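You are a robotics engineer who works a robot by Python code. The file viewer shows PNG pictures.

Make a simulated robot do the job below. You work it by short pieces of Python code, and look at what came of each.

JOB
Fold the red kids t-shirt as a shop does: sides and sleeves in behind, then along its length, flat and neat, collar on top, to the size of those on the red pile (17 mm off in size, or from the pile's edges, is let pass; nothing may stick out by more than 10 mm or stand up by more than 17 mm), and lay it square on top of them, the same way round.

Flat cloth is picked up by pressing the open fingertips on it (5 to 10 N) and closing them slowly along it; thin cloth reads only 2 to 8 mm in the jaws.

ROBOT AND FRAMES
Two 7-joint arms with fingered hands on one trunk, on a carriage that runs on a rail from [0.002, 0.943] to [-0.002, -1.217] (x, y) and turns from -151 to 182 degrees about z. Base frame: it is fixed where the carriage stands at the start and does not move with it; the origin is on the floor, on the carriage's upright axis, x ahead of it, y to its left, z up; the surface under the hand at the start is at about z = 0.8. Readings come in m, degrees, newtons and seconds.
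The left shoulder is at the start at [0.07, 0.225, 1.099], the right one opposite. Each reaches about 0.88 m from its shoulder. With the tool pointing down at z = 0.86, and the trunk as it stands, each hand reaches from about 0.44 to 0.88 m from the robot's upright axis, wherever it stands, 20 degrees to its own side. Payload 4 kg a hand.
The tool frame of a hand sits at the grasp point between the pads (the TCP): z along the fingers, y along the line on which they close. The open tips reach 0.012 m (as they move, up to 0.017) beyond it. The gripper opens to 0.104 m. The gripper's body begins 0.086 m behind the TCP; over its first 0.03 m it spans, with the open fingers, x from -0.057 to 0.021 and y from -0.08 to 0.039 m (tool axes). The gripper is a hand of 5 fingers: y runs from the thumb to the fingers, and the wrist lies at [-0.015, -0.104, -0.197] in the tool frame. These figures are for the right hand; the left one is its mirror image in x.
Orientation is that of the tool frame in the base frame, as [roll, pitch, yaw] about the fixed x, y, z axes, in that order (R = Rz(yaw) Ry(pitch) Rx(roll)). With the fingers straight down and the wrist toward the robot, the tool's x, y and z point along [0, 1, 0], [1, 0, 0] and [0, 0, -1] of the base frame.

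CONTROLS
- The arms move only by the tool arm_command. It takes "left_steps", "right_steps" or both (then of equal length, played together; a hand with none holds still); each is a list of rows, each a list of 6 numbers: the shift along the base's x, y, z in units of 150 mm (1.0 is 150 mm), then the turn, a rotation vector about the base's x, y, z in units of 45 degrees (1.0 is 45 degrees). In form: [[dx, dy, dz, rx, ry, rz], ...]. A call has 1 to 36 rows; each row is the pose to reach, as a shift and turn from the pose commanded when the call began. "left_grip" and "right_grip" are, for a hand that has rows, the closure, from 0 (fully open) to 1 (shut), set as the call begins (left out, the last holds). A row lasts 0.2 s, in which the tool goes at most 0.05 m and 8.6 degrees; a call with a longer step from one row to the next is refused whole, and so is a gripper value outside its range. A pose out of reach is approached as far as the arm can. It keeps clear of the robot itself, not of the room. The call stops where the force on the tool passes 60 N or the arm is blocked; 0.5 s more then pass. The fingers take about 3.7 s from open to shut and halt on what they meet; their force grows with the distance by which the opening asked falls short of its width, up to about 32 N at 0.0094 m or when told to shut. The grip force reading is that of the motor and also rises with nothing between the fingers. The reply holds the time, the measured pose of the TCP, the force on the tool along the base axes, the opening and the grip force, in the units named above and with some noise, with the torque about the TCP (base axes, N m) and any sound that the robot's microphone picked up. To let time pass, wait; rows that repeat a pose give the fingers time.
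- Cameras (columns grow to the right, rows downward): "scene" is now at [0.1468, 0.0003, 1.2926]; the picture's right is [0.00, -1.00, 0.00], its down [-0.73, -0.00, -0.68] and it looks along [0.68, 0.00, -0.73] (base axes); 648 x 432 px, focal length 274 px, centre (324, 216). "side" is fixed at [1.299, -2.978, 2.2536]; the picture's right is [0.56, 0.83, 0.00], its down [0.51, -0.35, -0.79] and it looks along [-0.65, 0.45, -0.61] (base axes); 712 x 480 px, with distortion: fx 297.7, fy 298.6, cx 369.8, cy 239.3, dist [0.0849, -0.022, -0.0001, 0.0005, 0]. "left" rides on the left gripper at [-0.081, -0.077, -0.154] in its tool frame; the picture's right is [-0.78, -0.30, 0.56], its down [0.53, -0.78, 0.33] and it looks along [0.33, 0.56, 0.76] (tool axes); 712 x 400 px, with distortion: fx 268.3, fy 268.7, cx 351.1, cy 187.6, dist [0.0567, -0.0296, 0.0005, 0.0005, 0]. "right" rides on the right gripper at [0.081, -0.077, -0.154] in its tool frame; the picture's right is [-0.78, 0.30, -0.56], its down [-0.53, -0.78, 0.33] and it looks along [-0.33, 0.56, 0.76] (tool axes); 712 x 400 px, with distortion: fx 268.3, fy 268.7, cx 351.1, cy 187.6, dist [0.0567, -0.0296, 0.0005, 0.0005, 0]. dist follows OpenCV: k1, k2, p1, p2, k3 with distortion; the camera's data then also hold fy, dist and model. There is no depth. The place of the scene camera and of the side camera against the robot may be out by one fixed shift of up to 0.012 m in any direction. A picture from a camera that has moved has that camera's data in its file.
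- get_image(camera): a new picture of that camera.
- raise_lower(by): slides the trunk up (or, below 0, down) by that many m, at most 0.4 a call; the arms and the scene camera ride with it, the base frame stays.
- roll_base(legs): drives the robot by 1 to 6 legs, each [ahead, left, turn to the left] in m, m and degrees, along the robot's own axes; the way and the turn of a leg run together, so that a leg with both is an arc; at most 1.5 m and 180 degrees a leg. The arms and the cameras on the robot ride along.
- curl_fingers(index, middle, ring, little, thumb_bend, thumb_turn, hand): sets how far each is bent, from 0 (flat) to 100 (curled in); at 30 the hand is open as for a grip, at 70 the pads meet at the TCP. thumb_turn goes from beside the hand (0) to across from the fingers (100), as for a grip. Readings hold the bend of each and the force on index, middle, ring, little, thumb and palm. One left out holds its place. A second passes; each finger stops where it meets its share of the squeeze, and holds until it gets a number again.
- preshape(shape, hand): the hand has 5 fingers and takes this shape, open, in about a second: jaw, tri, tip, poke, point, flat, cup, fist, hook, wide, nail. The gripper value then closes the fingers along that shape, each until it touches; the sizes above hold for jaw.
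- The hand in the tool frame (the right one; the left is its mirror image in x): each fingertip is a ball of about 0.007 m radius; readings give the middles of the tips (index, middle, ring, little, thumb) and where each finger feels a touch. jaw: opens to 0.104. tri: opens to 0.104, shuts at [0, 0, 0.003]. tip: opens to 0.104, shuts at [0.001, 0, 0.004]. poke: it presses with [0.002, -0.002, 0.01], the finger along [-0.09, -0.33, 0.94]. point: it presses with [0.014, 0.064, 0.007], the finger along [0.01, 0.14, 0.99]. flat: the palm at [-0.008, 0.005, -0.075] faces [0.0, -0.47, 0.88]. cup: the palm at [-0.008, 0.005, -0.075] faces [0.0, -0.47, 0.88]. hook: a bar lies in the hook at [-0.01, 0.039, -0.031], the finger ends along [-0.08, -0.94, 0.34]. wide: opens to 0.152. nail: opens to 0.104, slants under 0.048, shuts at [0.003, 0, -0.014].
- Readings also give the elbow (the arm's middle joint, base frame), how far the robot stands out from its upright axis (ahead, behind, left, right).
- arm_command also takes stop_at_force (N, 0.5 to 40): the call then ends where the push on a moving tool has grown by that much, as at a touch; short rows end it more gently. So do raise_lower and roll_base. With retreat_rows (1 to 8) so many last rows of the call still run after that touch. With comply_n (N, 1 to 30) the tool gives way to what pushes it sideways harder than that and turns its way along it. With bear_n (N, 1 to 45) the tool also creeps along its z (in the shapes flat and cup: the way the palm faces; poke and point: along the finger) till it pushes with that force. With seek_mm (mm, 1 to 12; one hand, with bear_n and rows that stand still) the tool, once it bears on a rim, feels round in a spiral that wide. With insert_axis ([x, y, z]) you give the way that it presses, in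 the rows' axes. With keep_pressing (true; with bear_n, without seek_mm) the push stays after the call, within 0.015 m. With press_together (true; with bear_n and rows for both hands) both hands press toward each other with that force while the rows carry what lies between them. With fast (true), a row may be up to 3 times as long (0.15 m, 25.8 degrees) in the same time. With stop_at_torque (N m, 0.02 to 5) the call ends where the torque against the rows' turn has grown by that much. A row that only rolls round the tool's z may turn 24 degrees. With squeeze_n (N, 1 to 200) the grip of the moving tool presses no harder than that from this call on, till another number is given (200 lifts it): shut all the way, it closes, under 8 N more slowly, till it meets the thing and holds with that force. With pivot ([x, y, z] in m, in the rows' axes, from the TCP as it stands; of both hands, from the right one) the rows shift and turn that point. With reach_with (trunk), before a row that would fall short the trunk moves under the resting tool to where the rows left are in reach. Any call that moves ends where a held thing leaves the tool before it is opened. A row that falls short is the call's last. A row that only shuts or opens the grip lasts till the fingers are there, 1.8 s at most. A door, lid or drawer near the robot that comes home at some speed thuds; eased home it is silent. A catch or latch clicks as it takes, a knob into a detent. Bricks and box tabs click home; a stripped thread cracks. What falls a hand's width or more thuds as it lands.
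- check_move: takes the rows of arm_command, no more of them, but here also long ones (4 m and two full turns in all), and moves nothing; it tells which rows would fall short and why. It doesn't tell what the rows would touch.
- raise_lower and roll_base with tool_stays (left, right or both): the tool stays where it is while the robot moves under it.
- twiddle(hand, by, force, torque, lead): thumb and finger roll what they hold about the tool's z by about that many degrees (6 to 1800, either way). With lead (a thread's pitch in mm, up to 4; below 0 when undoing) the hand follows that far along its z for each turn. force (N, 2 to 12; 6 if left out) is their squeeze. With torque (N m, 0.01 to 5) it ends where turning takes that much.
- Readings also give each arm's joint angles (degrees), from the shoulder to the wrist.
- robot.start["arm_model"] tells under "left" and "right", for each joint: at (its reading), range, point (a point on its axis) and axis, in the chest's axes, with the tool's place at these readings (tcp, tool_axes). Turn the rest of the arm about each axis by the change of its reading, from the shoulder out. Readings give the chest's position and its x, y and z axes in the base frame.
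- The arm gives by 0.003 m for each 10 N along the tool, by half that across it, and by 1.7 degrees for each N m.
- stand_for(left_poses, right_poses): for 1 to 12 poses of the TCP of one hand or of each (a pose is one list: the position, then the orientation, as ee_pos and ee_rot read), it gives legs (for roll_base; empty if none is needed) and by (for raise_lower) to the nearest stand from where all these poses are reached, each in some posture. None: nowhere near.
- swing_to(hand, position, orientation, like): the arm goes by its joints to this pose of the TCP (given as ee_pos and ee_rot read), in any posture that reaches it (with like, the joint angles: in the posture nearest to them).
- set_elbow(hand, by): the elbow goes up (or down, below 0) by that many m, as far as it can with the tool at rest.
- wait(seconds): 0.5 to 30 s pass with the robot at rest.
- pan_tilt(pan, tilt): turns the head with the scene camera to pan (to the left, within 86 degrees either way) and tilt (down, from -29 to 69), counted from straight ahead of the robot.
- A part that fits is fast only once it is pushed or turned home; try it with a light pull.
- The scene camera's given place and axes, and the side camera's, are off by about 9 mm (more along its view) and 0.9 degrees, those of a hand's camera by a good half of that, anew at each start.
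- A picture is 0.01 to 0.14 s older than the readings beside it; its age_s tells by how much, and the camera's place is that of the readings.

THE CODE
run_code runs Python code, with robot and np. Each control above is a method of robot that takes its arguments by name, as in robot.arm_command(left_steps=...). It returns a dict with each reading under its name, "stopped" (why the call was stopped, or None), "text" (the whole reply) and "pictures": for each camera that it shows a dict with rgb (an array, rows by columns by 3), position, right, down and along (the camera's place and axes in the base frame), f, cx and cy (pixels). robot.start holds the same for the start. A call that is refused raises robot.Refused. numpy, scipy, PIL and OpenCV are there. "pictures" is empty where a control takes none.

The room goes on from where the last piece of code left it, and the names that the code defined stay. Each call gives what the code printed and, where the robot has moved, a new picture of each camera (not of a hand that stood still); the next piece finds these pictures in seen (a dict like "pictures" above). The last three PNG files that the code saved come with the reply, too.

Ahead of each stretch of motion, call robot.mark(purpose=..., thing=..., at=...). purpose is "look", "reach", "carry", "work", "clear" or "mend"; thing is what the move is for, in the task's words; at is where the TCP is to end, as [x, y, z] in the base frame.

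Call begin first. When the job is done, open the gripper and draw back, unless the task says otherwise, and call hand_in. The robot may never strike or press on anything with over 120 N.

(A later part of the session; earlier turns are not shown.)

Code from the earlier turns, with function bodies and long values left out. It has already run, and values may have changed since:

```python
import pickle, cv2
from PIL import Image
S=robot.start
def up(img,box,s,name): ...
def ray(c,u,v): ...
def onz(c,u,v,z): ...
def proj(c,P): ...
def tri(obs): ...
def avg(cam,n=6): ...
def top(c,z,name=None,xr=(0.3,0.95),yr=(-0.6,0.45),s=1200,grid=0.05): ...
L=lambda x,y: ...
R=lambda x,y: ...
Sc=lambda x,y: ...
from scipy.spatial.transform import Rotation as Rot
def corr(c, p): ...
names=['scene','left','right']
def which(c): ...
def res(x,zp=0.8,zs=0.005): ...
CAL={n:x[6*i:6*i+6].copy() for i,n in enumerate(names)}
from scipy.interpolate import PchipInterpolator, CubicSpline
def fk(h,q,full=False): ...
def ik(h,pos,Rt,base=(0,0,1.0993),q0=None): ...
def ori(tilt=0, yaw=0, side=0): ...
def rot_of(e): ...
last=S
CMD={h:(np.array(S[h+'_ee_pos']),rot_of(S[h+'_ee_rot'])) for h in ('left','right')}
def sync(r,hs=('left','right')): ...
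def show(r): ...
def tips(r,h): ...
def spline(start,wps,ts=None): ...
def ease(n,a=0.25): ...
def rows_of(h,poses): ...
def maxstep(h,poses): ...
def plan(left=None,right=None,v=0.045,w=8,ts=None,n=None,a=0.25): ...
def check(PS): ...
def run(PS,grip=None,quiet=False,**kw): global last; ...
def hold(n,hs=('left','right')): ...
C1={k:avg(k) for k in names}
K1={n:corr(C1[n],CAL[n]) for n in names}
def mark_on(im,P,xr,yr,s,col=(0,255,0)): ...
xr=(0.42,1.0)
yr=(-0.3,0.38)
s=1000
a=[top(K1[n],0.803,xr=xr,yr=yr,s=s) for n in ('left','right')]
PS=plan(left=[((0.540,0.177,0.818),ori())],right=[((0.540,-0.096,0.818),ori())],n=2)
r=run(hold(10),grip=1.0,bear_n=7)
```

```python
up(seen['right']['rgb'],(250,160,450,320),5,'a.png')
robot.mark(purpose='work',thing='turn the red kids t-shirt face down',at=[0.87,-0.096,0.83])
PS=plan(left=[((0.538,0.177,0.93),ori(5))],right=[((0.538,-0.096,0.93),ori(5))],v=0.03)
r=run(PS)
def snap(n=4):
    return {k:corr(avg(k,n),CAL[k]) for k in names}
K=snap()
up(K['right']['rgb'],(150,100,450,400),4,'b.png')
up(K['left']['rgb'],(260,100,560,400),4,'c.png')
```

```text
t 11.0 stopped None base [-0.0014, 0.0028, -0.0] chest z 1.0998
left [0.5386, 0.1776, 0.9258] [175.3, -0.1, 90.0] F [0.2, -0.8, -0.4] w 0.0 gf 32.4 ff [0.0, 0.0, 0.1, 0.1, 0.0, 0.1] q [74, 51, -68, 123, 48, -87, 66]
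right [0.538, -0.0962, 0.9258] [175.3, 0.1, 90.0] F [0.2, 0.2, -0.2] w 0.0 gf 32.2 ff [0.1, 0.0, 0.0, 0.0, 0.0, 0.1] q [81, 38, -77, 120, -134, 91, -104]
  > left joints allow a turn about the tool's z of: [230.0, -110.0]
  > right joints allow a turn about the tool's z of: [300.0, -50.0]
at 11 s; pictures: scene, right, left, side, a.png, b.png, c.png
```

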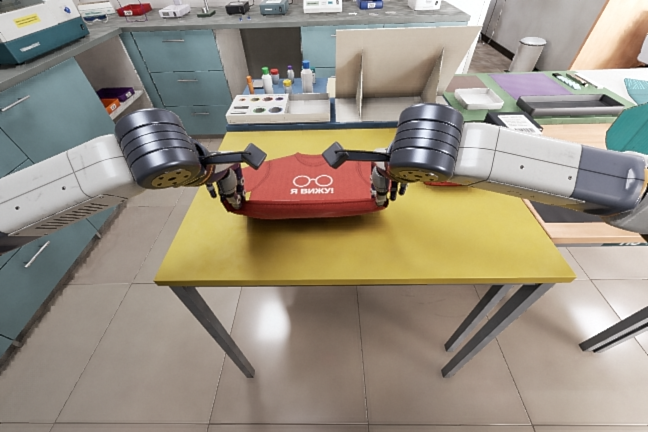

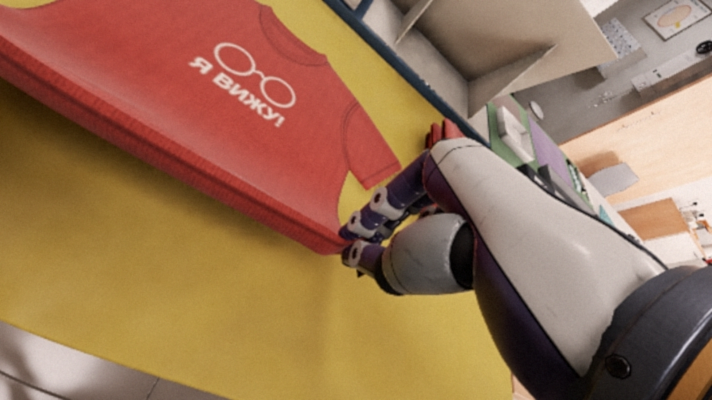

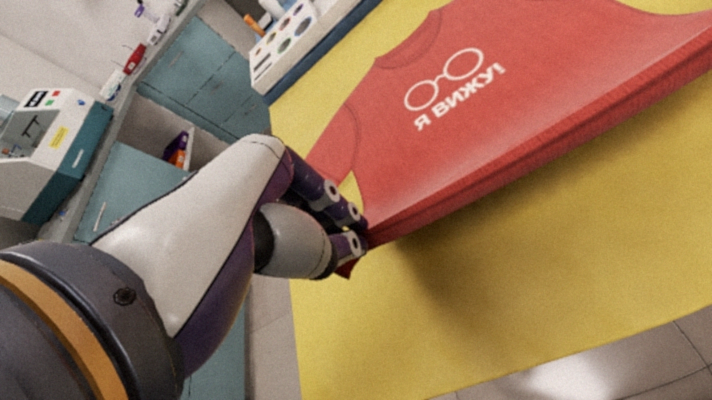

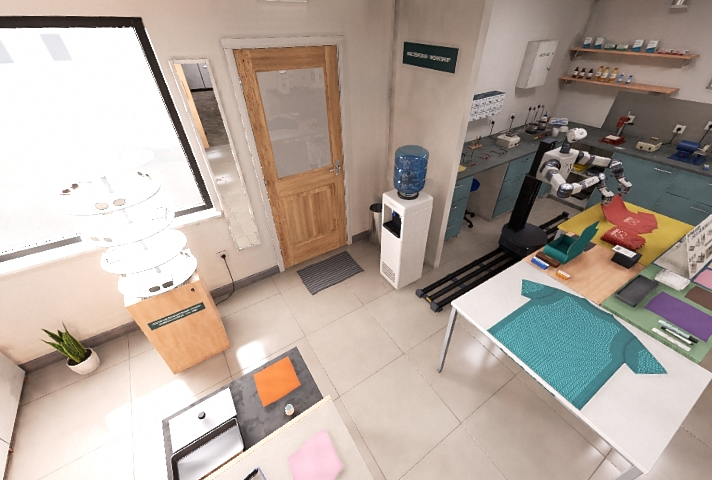

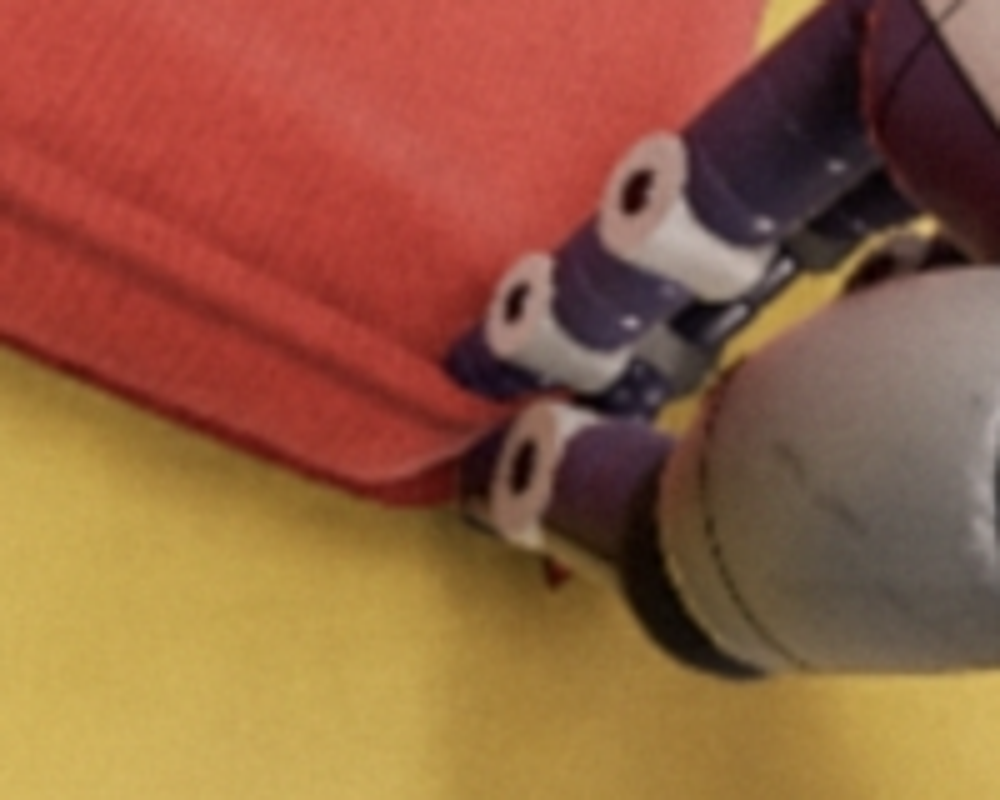

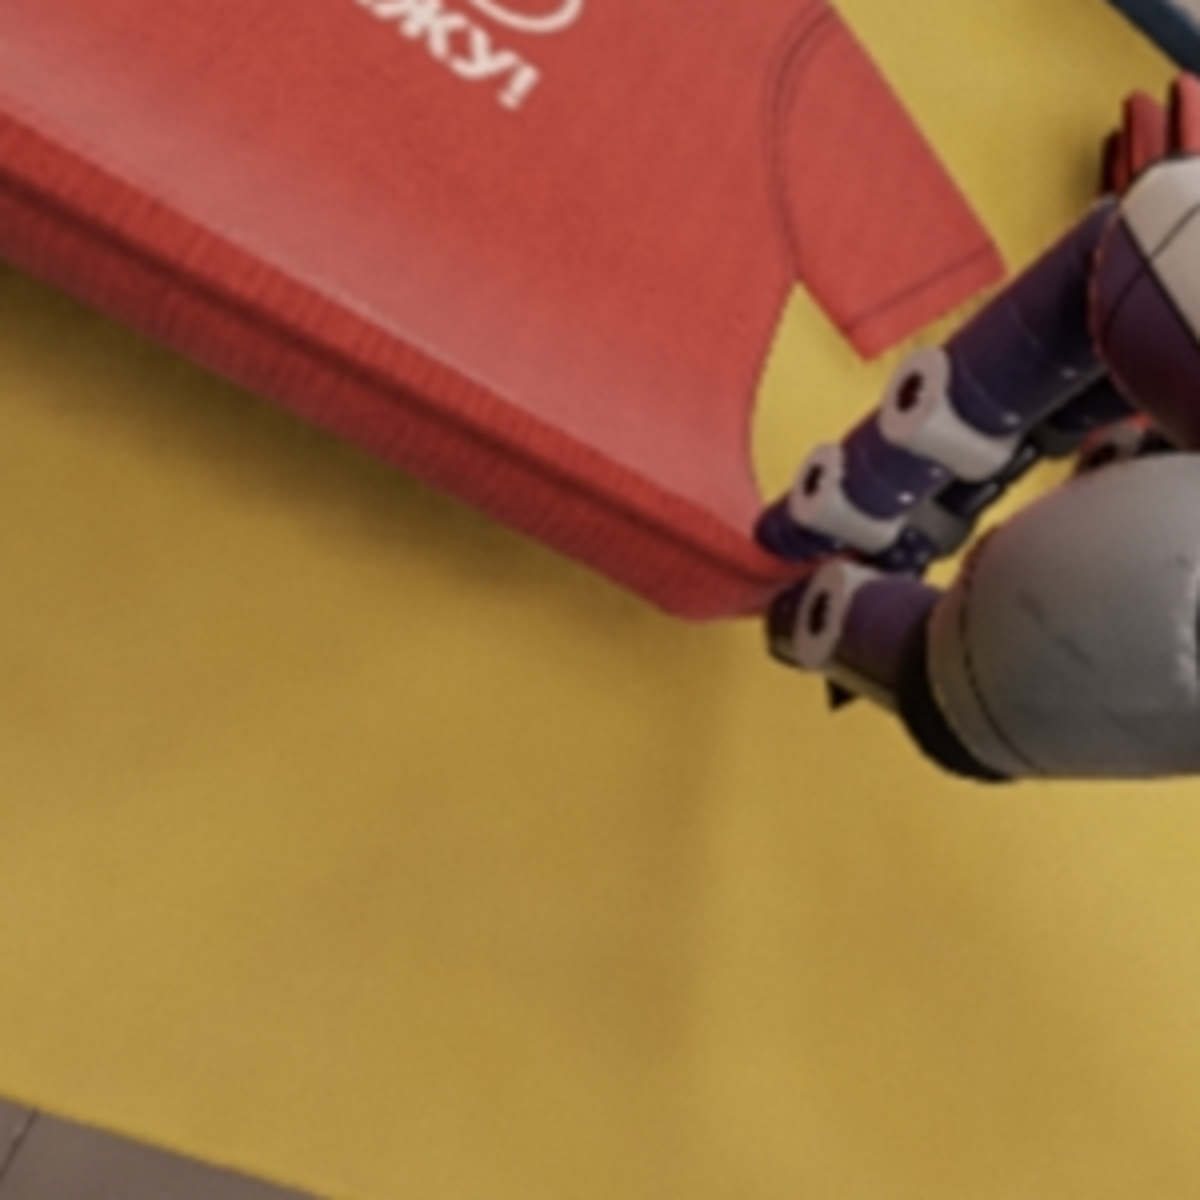

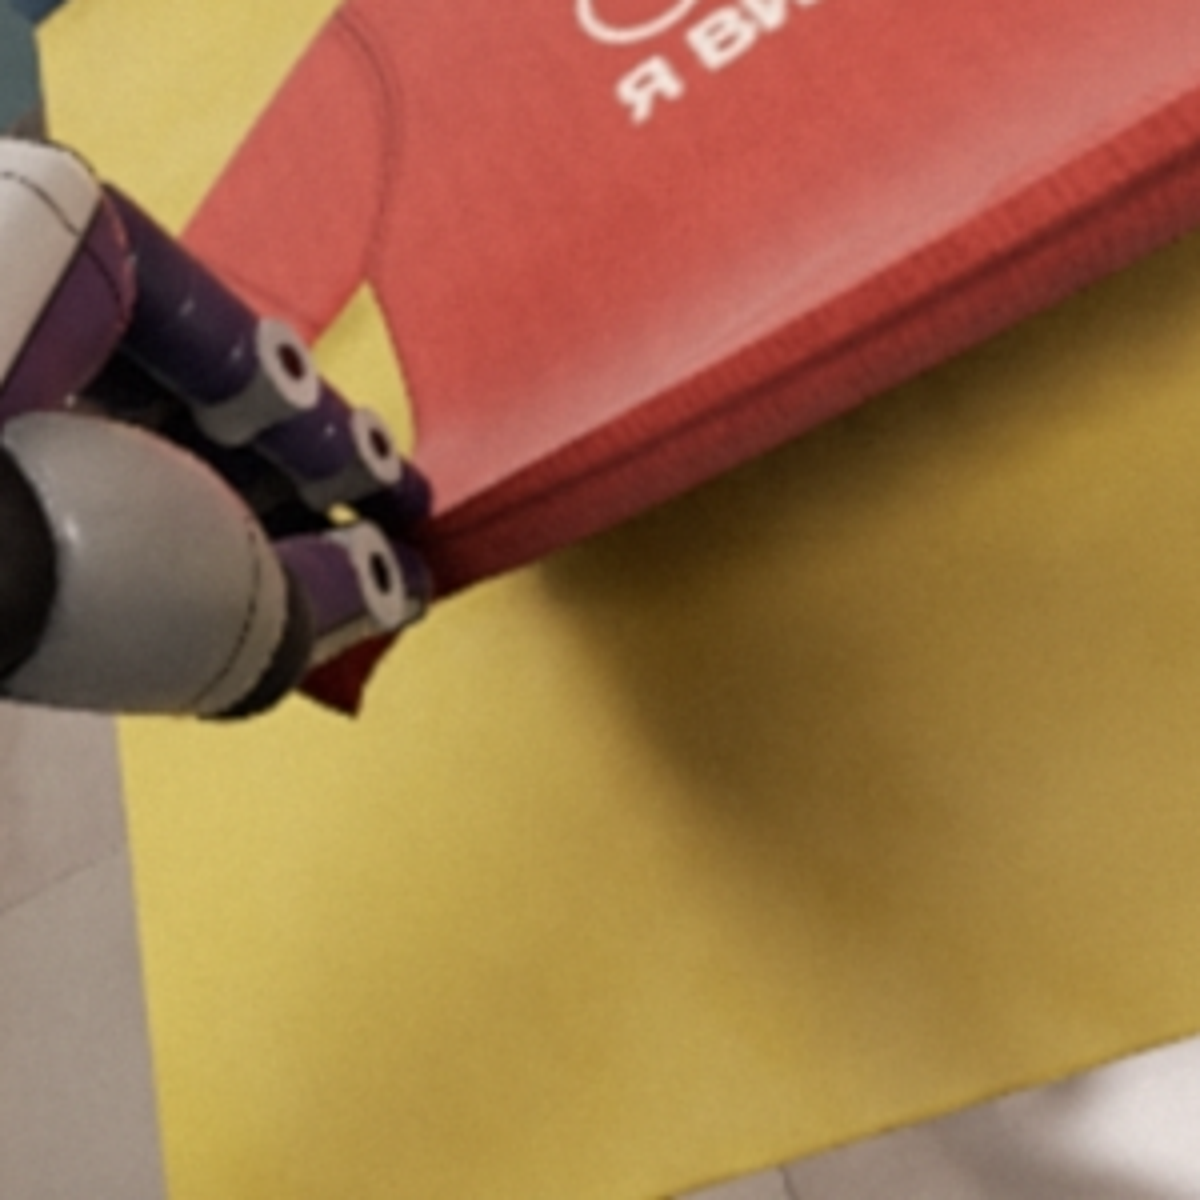

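```python
CMD['left']=(np.array([0.5385,0.1775,0.9258]),ori(4.7));CMD['right']=(np.array([0.538,-0.0962,0.9258]),ori(4.7))
def both(lst,yl=0.1775,yr=-0.0962): 
    return dict(left=[((x,yl,z),ori(t)) for x,z,t in lst],right=[((x,yr,z),ori(t)) for x,z,t in lst])
PS=plan(**both([(0.51,1.10,14),(0.445,1.255,25)]),v=0.035)
check(PS)
```

```text
13 rows: every row is in reach
left fingertips at the last pose, as now bent (base frame): [[0.451, 0.171, 1.252], [0.449, 0.19, 1.252], [0.445, 0.205, 1.254], [0.441, 0.221, 1.266], [0.439, 0.178, 1.248]]
right fingertips at the last pose, as now bent (base frame): [[0.45, -0.09, 1.252], [0.45, -0.108, 1.252], [0.445, -0.125, 1.255], [0.442, -0.139, 1.266], [0.439, -0.098, 1.248]]
at 11 s; pictures: scene, side
```

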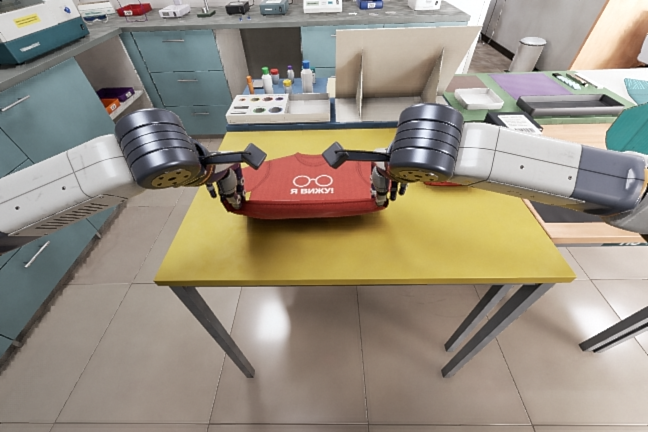

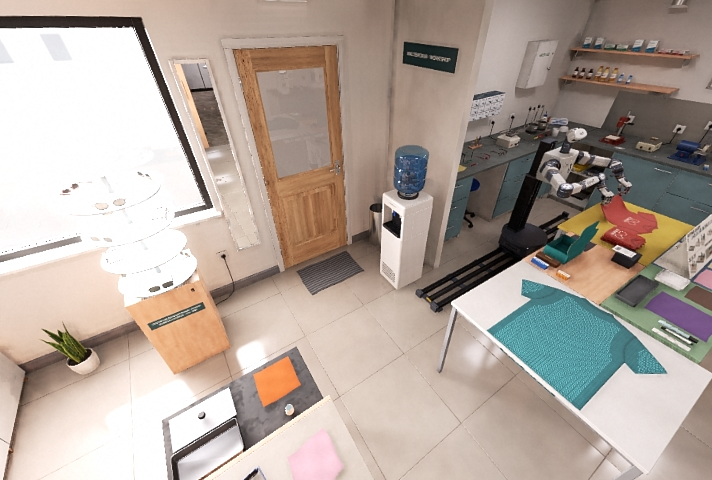

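```python
PS=plan(**both([(0.505,1.10,14),(0.435,1.255,25)]),v=0.033)
r=run(PS)
K=snap()
up(avg('side',4)['rgb'],(520,110,712,270),6,'a.png')
```

```text
t 14.5 stopped None base [-0.0014, 0.0028, -0.0] chest z 1.0984
left [0.4341, 0.1777, 1.2544] [155.1, -0.2, 90.2] F [0.2, -0.8, -0.6] w 0.0 gf 31.8 ff [0.0, 0.1, 0.1, 0.0, 0.0, 0.0] q [125, 50, -64, 124, 78, -103, 68]
right [0.4348, -0.0964, 1.2547] [155.0, 0.2, 90.0] F [0.1, 0.6, -0.5] w 0.0 gf 31.8 ff [0.0, 0.1, 0.0, 0.1, 0.0, 0.1] q [134, 38, -75, 120, -101, 100, -100]
  > left joints allow a turn about the tool's z of: [210.0, -130.0]
  > right joints allow a turn about the tool's z of: [230.0, -60.0]
at 19 s; pictures: scene, right, left, side, a.png
```

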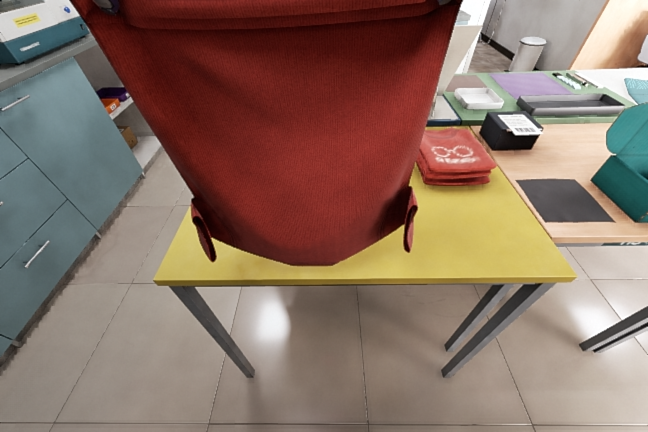

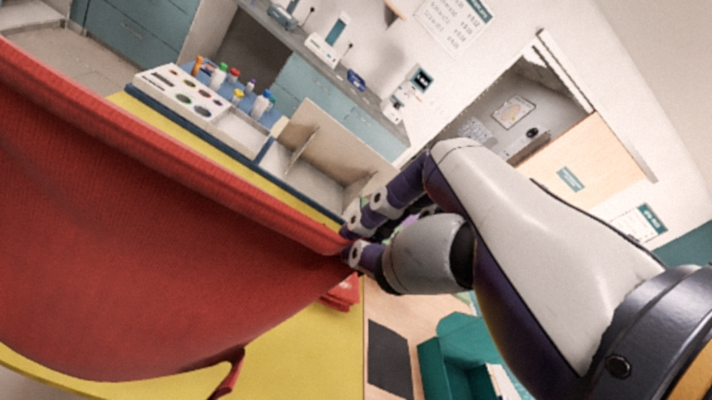

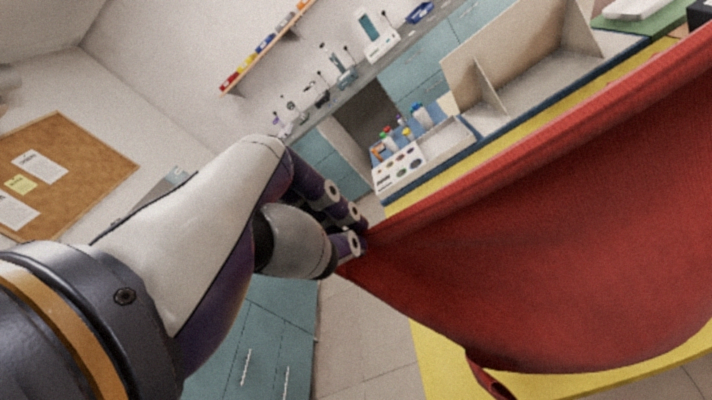

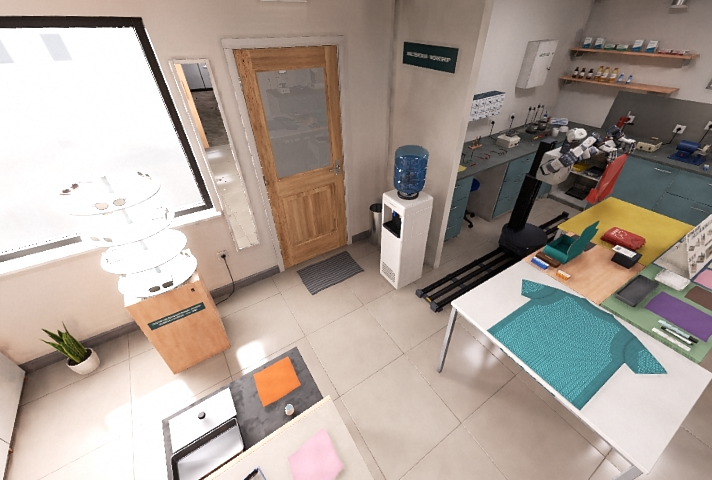

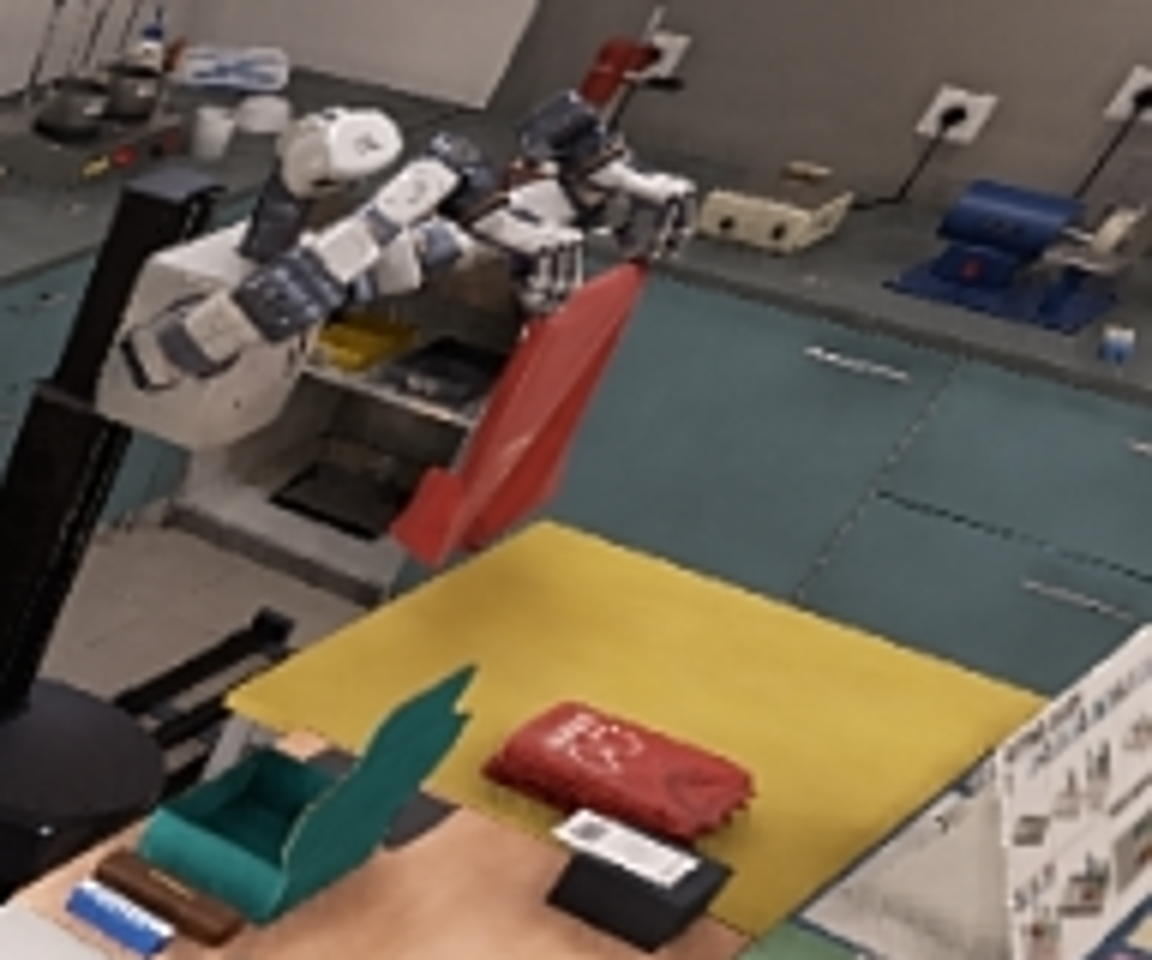

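```python
K=snap(3)
up(K['scene']['rgb'],(150,160,450,300),4,'a.png')
up(K['right']['rgb'],(0,250,300,400),4,'b.png')
up(K['left']['rgb'],(412,250,712,400),4,'c.png')
for z in (0.81,0.82,0.83,0.84,0.85):
    print(z,onz(K['scene'],300,265,z).round(3),onz(K['scene'],333,265,z).round(3))
for n in ('left','right'): print(n,K[n]['position'],[proj(K[n],onz(K['scene'],u,265,0.83)).round() for u in (300,333)])
```

```text
0.81 [0.464 0.058 0.81 ] [ 0.463 -0.01   0.81 ]
0.82 [0.458 0.057 0.82 ] [ 0.457 -0.01   0.82 ]
0.83 [0.451 0.055 0.83 ] [ 0.45 -0.01  0.83]
0.84 [0.445 0.054 0.84 ] [ 0.443 -0.01   0.84 ]
0.85 [0.438 0.053 0.85 ] [ 0.437 -0.009  0.85 ]
left [0.29591329 0.09405169 1.36471918] [array([621., 360.]), array([675., 342.])]
right [ 0.30158928 -0.0157703   1.36116918] [array([ 44., 357.]), array([ 97., 376.])]
at 21 s; pictures: a.png, b.png, c.png
```

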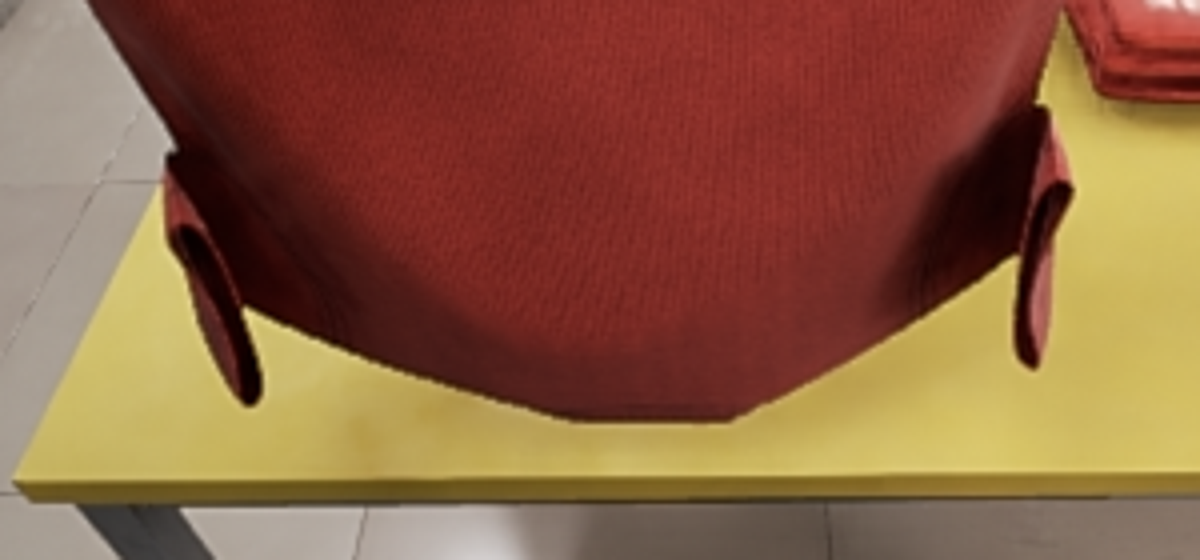

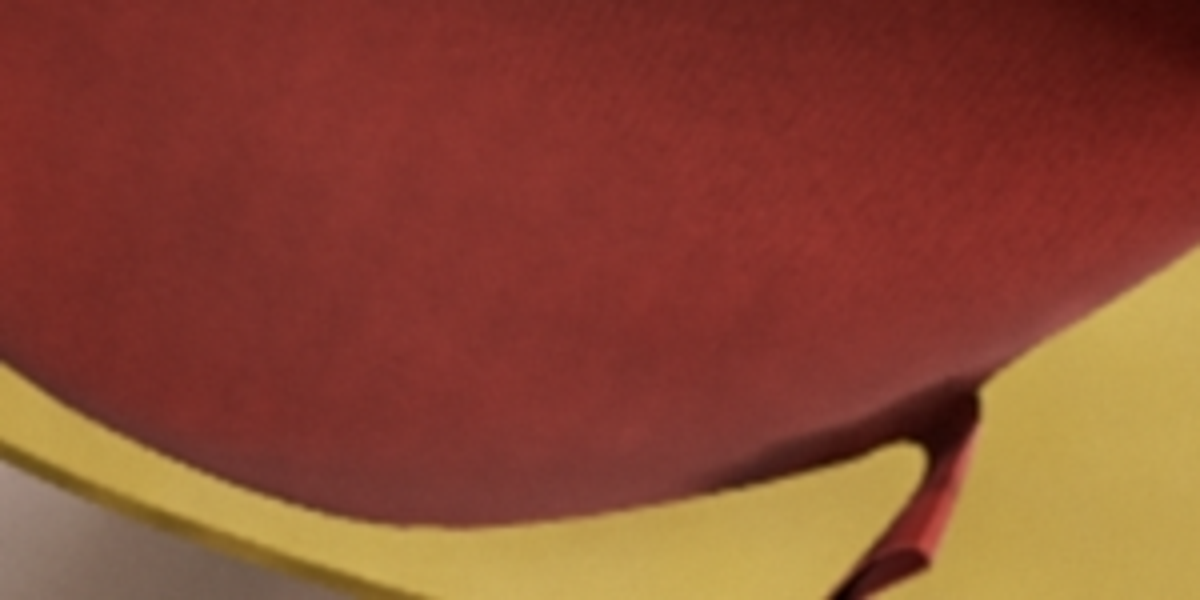

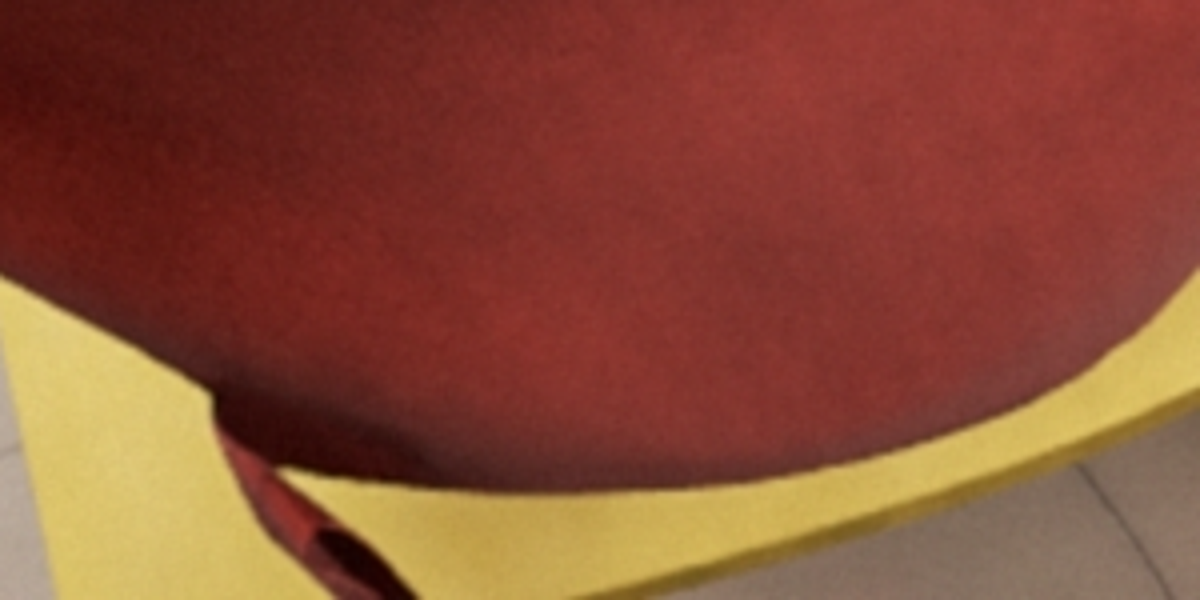

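```python
PS=plan(**both([(0.408,1.238,25),(0.412,1.208,25),(0.47,1.185,25),(0.55,1.135,25),(0.63,1.07,26)]),ts=[0,0.17,0.32,0.53,0.77,1],n=18,a=0.15)
print([maxstep(h,PS[h]) for h in PS]);check(PS)
r=run(PS)
up(avg('side',2)['rgb'],(520,110,712,270),6,'a.png')
```

```text
[(np.float64(0.02850120213774264), np.float64(0.33990217580257887)), (np.float64(0.02850120213774264), np.float64(0.33990217580257887))]
18 rows: every row is in reach
left fingertips at the last pose, as now bent (base frame): [[0.636, 0.171, 1.067], [0.634, 0.19, 1.067], [0.63, 0.205, 1.069], [0.626, 0.221, 1.081], [0.625, 0.178, 1.063]]
right fingertips at the last pose, as now bent (base frame): [[0.635, -0.09, 1.067], [0.635, -0.108, 1.067], [0.63, -0.125, 1.07], [0.627, -0.139, 1.081], [0.624, -0.098, 1.063]]
t 25.5 stopped None base [-0.0014, 0.0028, -0.0] chest z 1.0999
left [0.6295, 0.178, 1.0694] [154.2, -0.2, 90.1] F [0.0, -0.5, -0.3] w 0.0 gf 32.0 ff [0.1, 0.0, 0.0, 0.0, 0.0, 0.0] q [99, 50, -82, 114, 44, -74, 69]
right [0.6301, -0.0963, 1.0689] [154.1, 0.3, 90.0] F [-0.2, 0.6, 0.0] w 0.0 gf 31.9 ff [0.1, 0.0, 0.1, 0.1, 0.1, 0.0] q [111, 36, -97, 110, -134, 75, -98]
  > left joints allow a turn about the tool's z of: [210.0, -110.0]
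  > right joints allow a turn about the tool's z of: [300.0, -50.0]
at 26 s; pictures: scene, right, left, side, a.png
```

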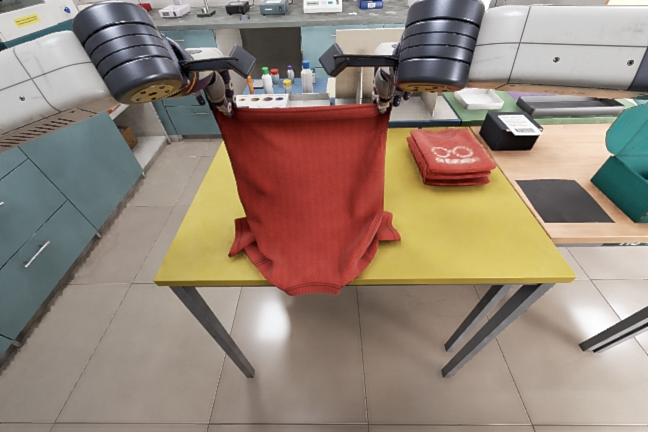

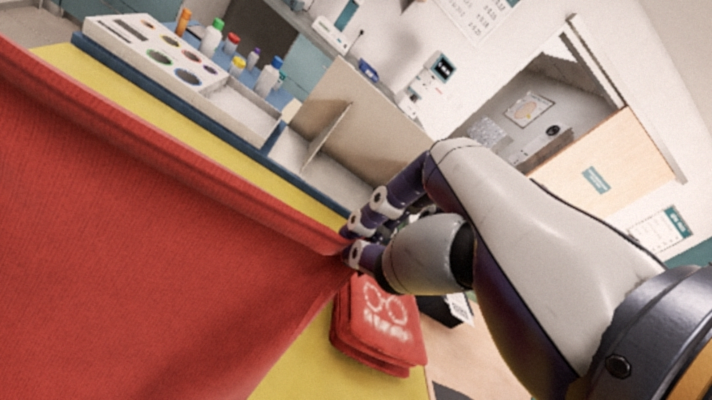

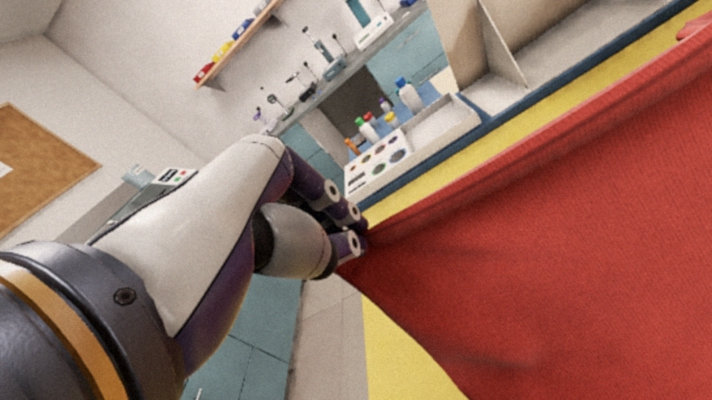

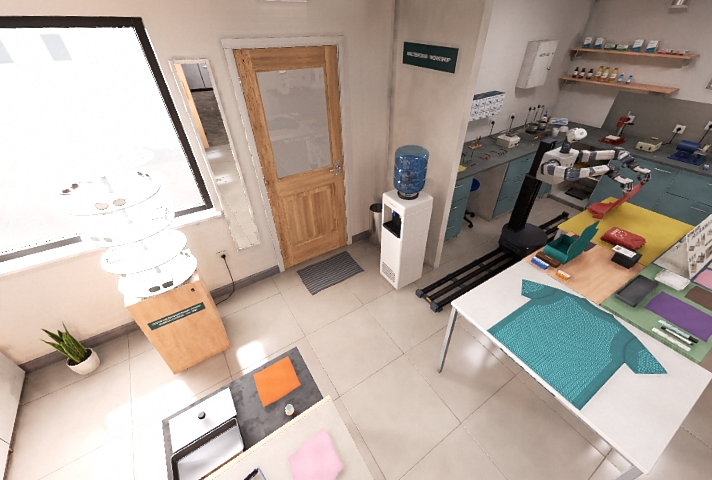

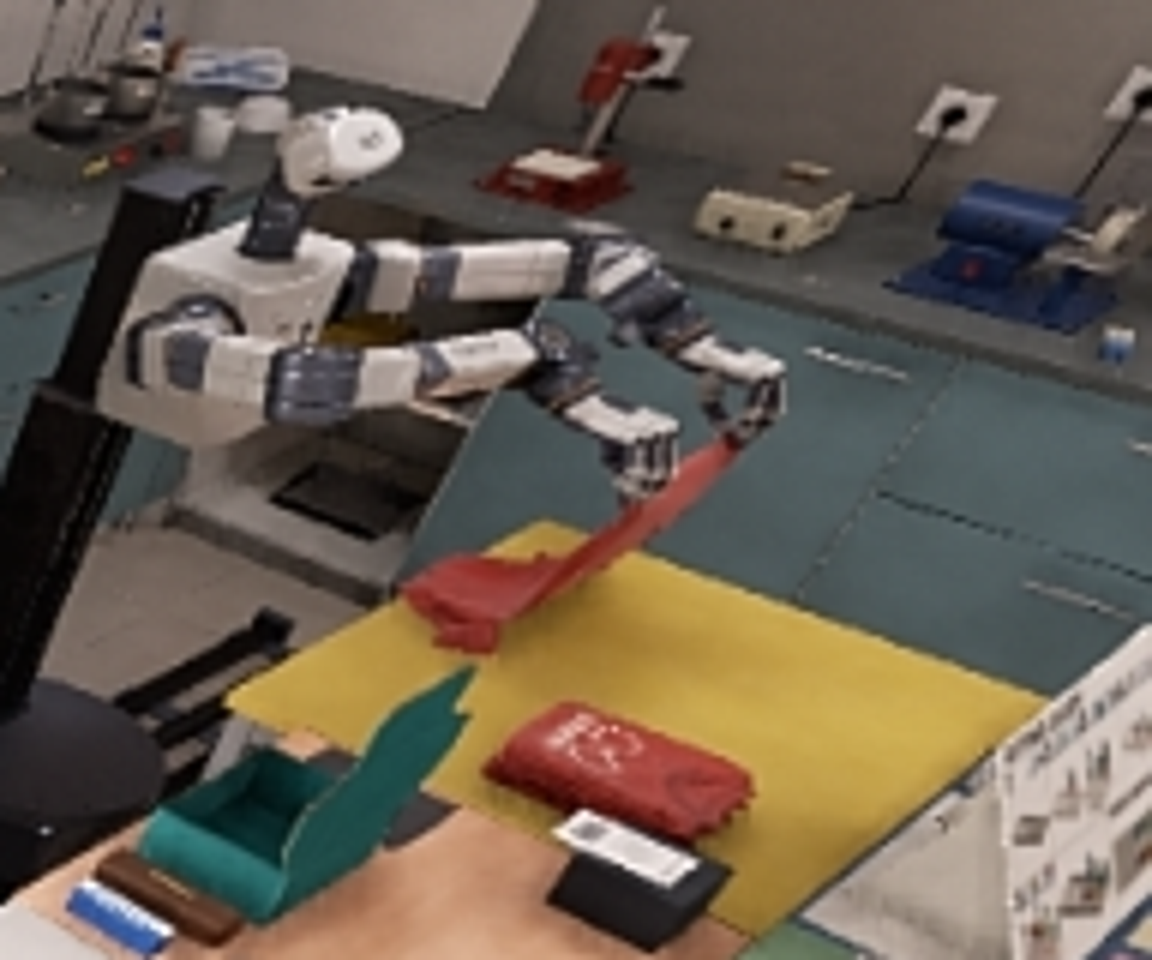

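```python
K=snap(4)
up(K['scene']['rgb'],(210,180,420,310),6,'a.png')
top(K['scene'],0.81,'b.png',xr=(0.38,0.7),yr=(-0.25,0.32),s=2000)
KP=K  # a clear view of the pile
up(K['right']['rgb'],(310,260,450,390),7,'c.png')
```

```text
at 26 s; pictures: a.png, b.png, c.png
```

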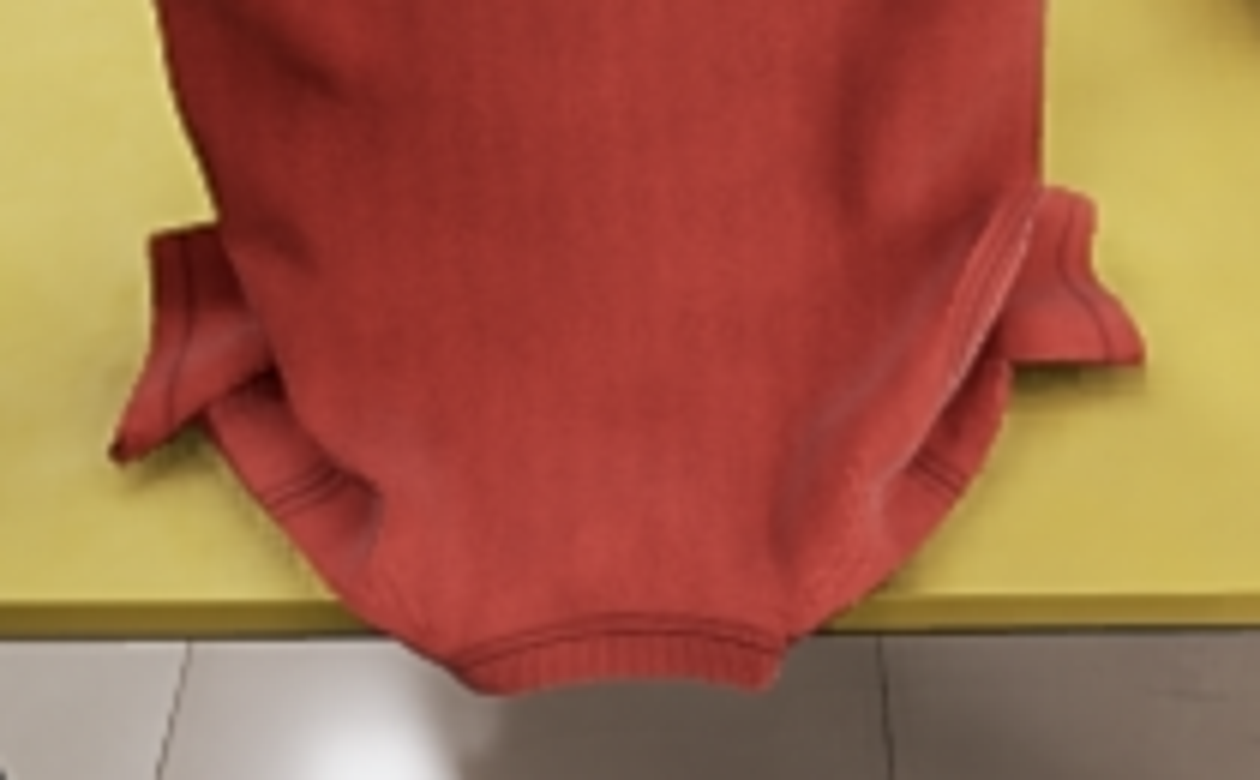

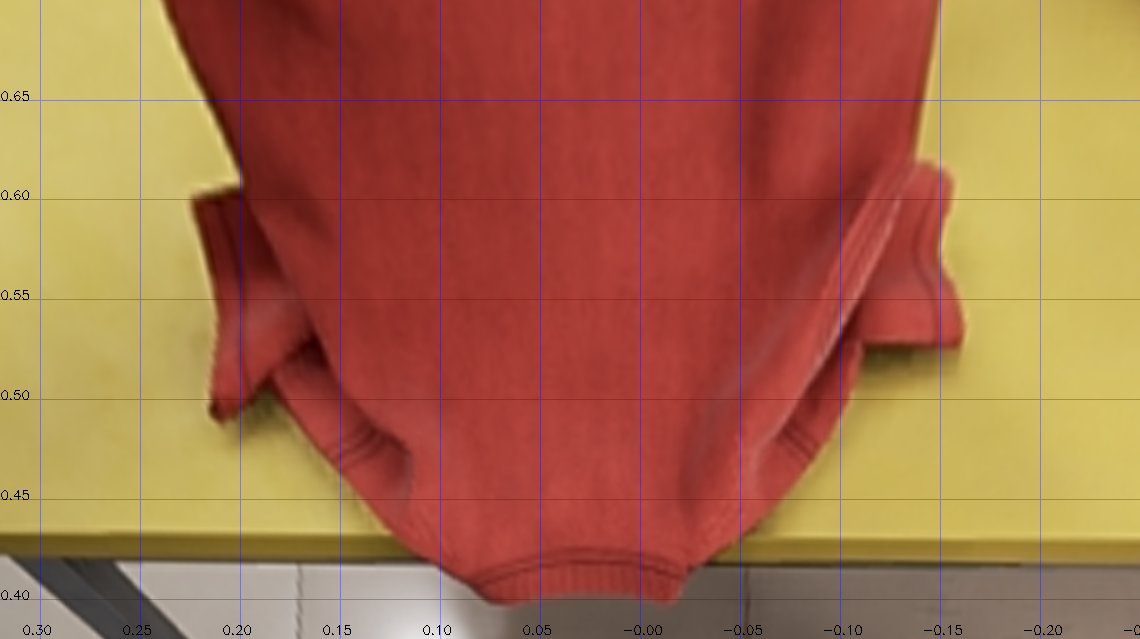

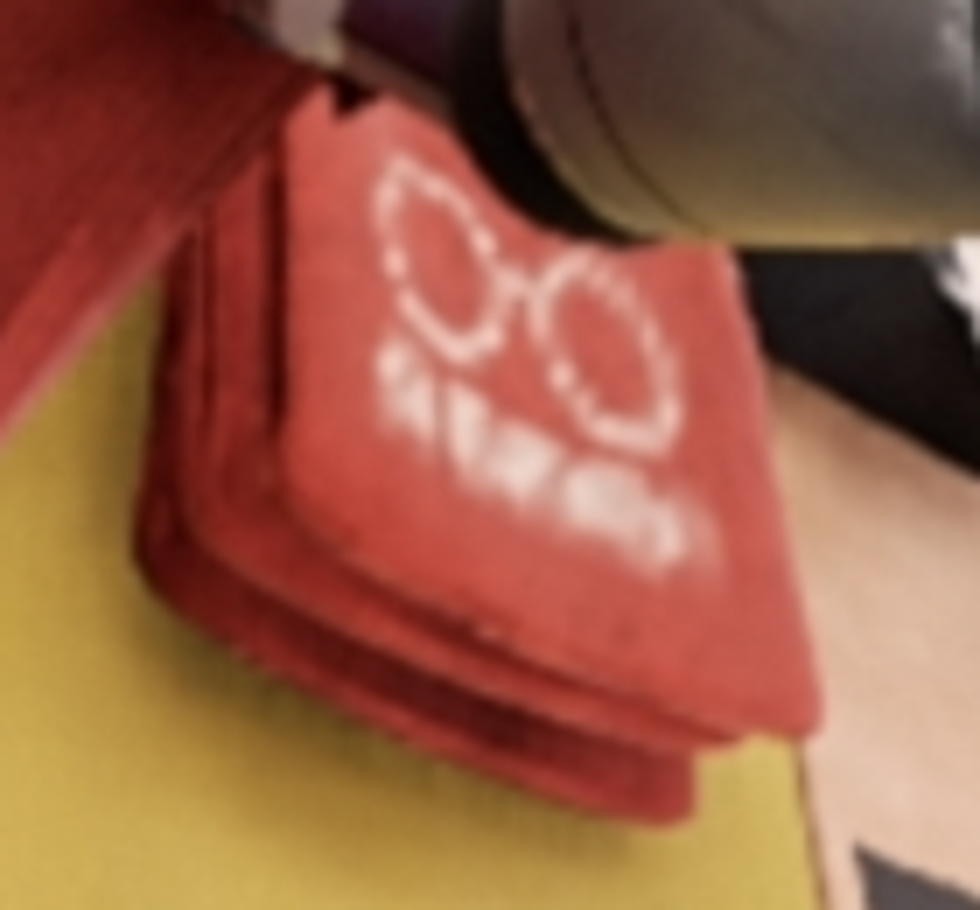

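```python
PS=plan(**both([(0.72,0.99,26),(0.80,0.90,26),(0.862,0.833,26)]),v=0.03)
check(PS)
r=run(PS)
K=snap(3)
top(K['scene'],0.805,'a.png',xr=(0.38,1.0),yr=(-0.3,0.36),s=1500)
```

```text
14 rows: every row is in reach
left fingertips at the last pose, as now bent (base frame): [[0.868, 0.171, 0.83], [0.866, 0.19, 0.83], [0.862, 0.205, 0.832], [0.858, 0.221, 0.844], [0.857, 0.178, 0.826]]
right fingertips at the last pose, as now bent (base frame): [[0.867, -0.09, 0.83], [0.867, -0.108, 0.83], [0.862, -0.125, 0.833], [0.859, -0.139, 0.844], [0.856, -0.098, 0.826]]
t 29.4 stopped None base [-0.0014, 0.0028, -0.0] chest z 1.0983
left [0.8611, 0.1776, 0.8328] [154.1, -0.2, 90.0] F [0.3, -0.4, 0.0] w 0.0 gf 31.6 ff [0.0, 0.0, 0.0, 0.0, 0.0, 0.0] q [78, 18, -91, 44, 31, -30, 63]
right [0.8624, -0.0965, 0.8329] [154.1, 0.3, 90.0] F [-0.1, 0.5, 0.0] w 0.0 gf 32.7 ff [0.0, 0.0, 0.1, 0.1, 0.1, 0.1] q [82, 8, -104, 38, -145, 31, -106]
  > left joints allow a turn about the tool's z of: [10.0, -50.0]
  > right joints allow a turn about the tool's z of: [30.0, -20.0]
at 29 s; pictures: scene, right, left, side, a.png
```

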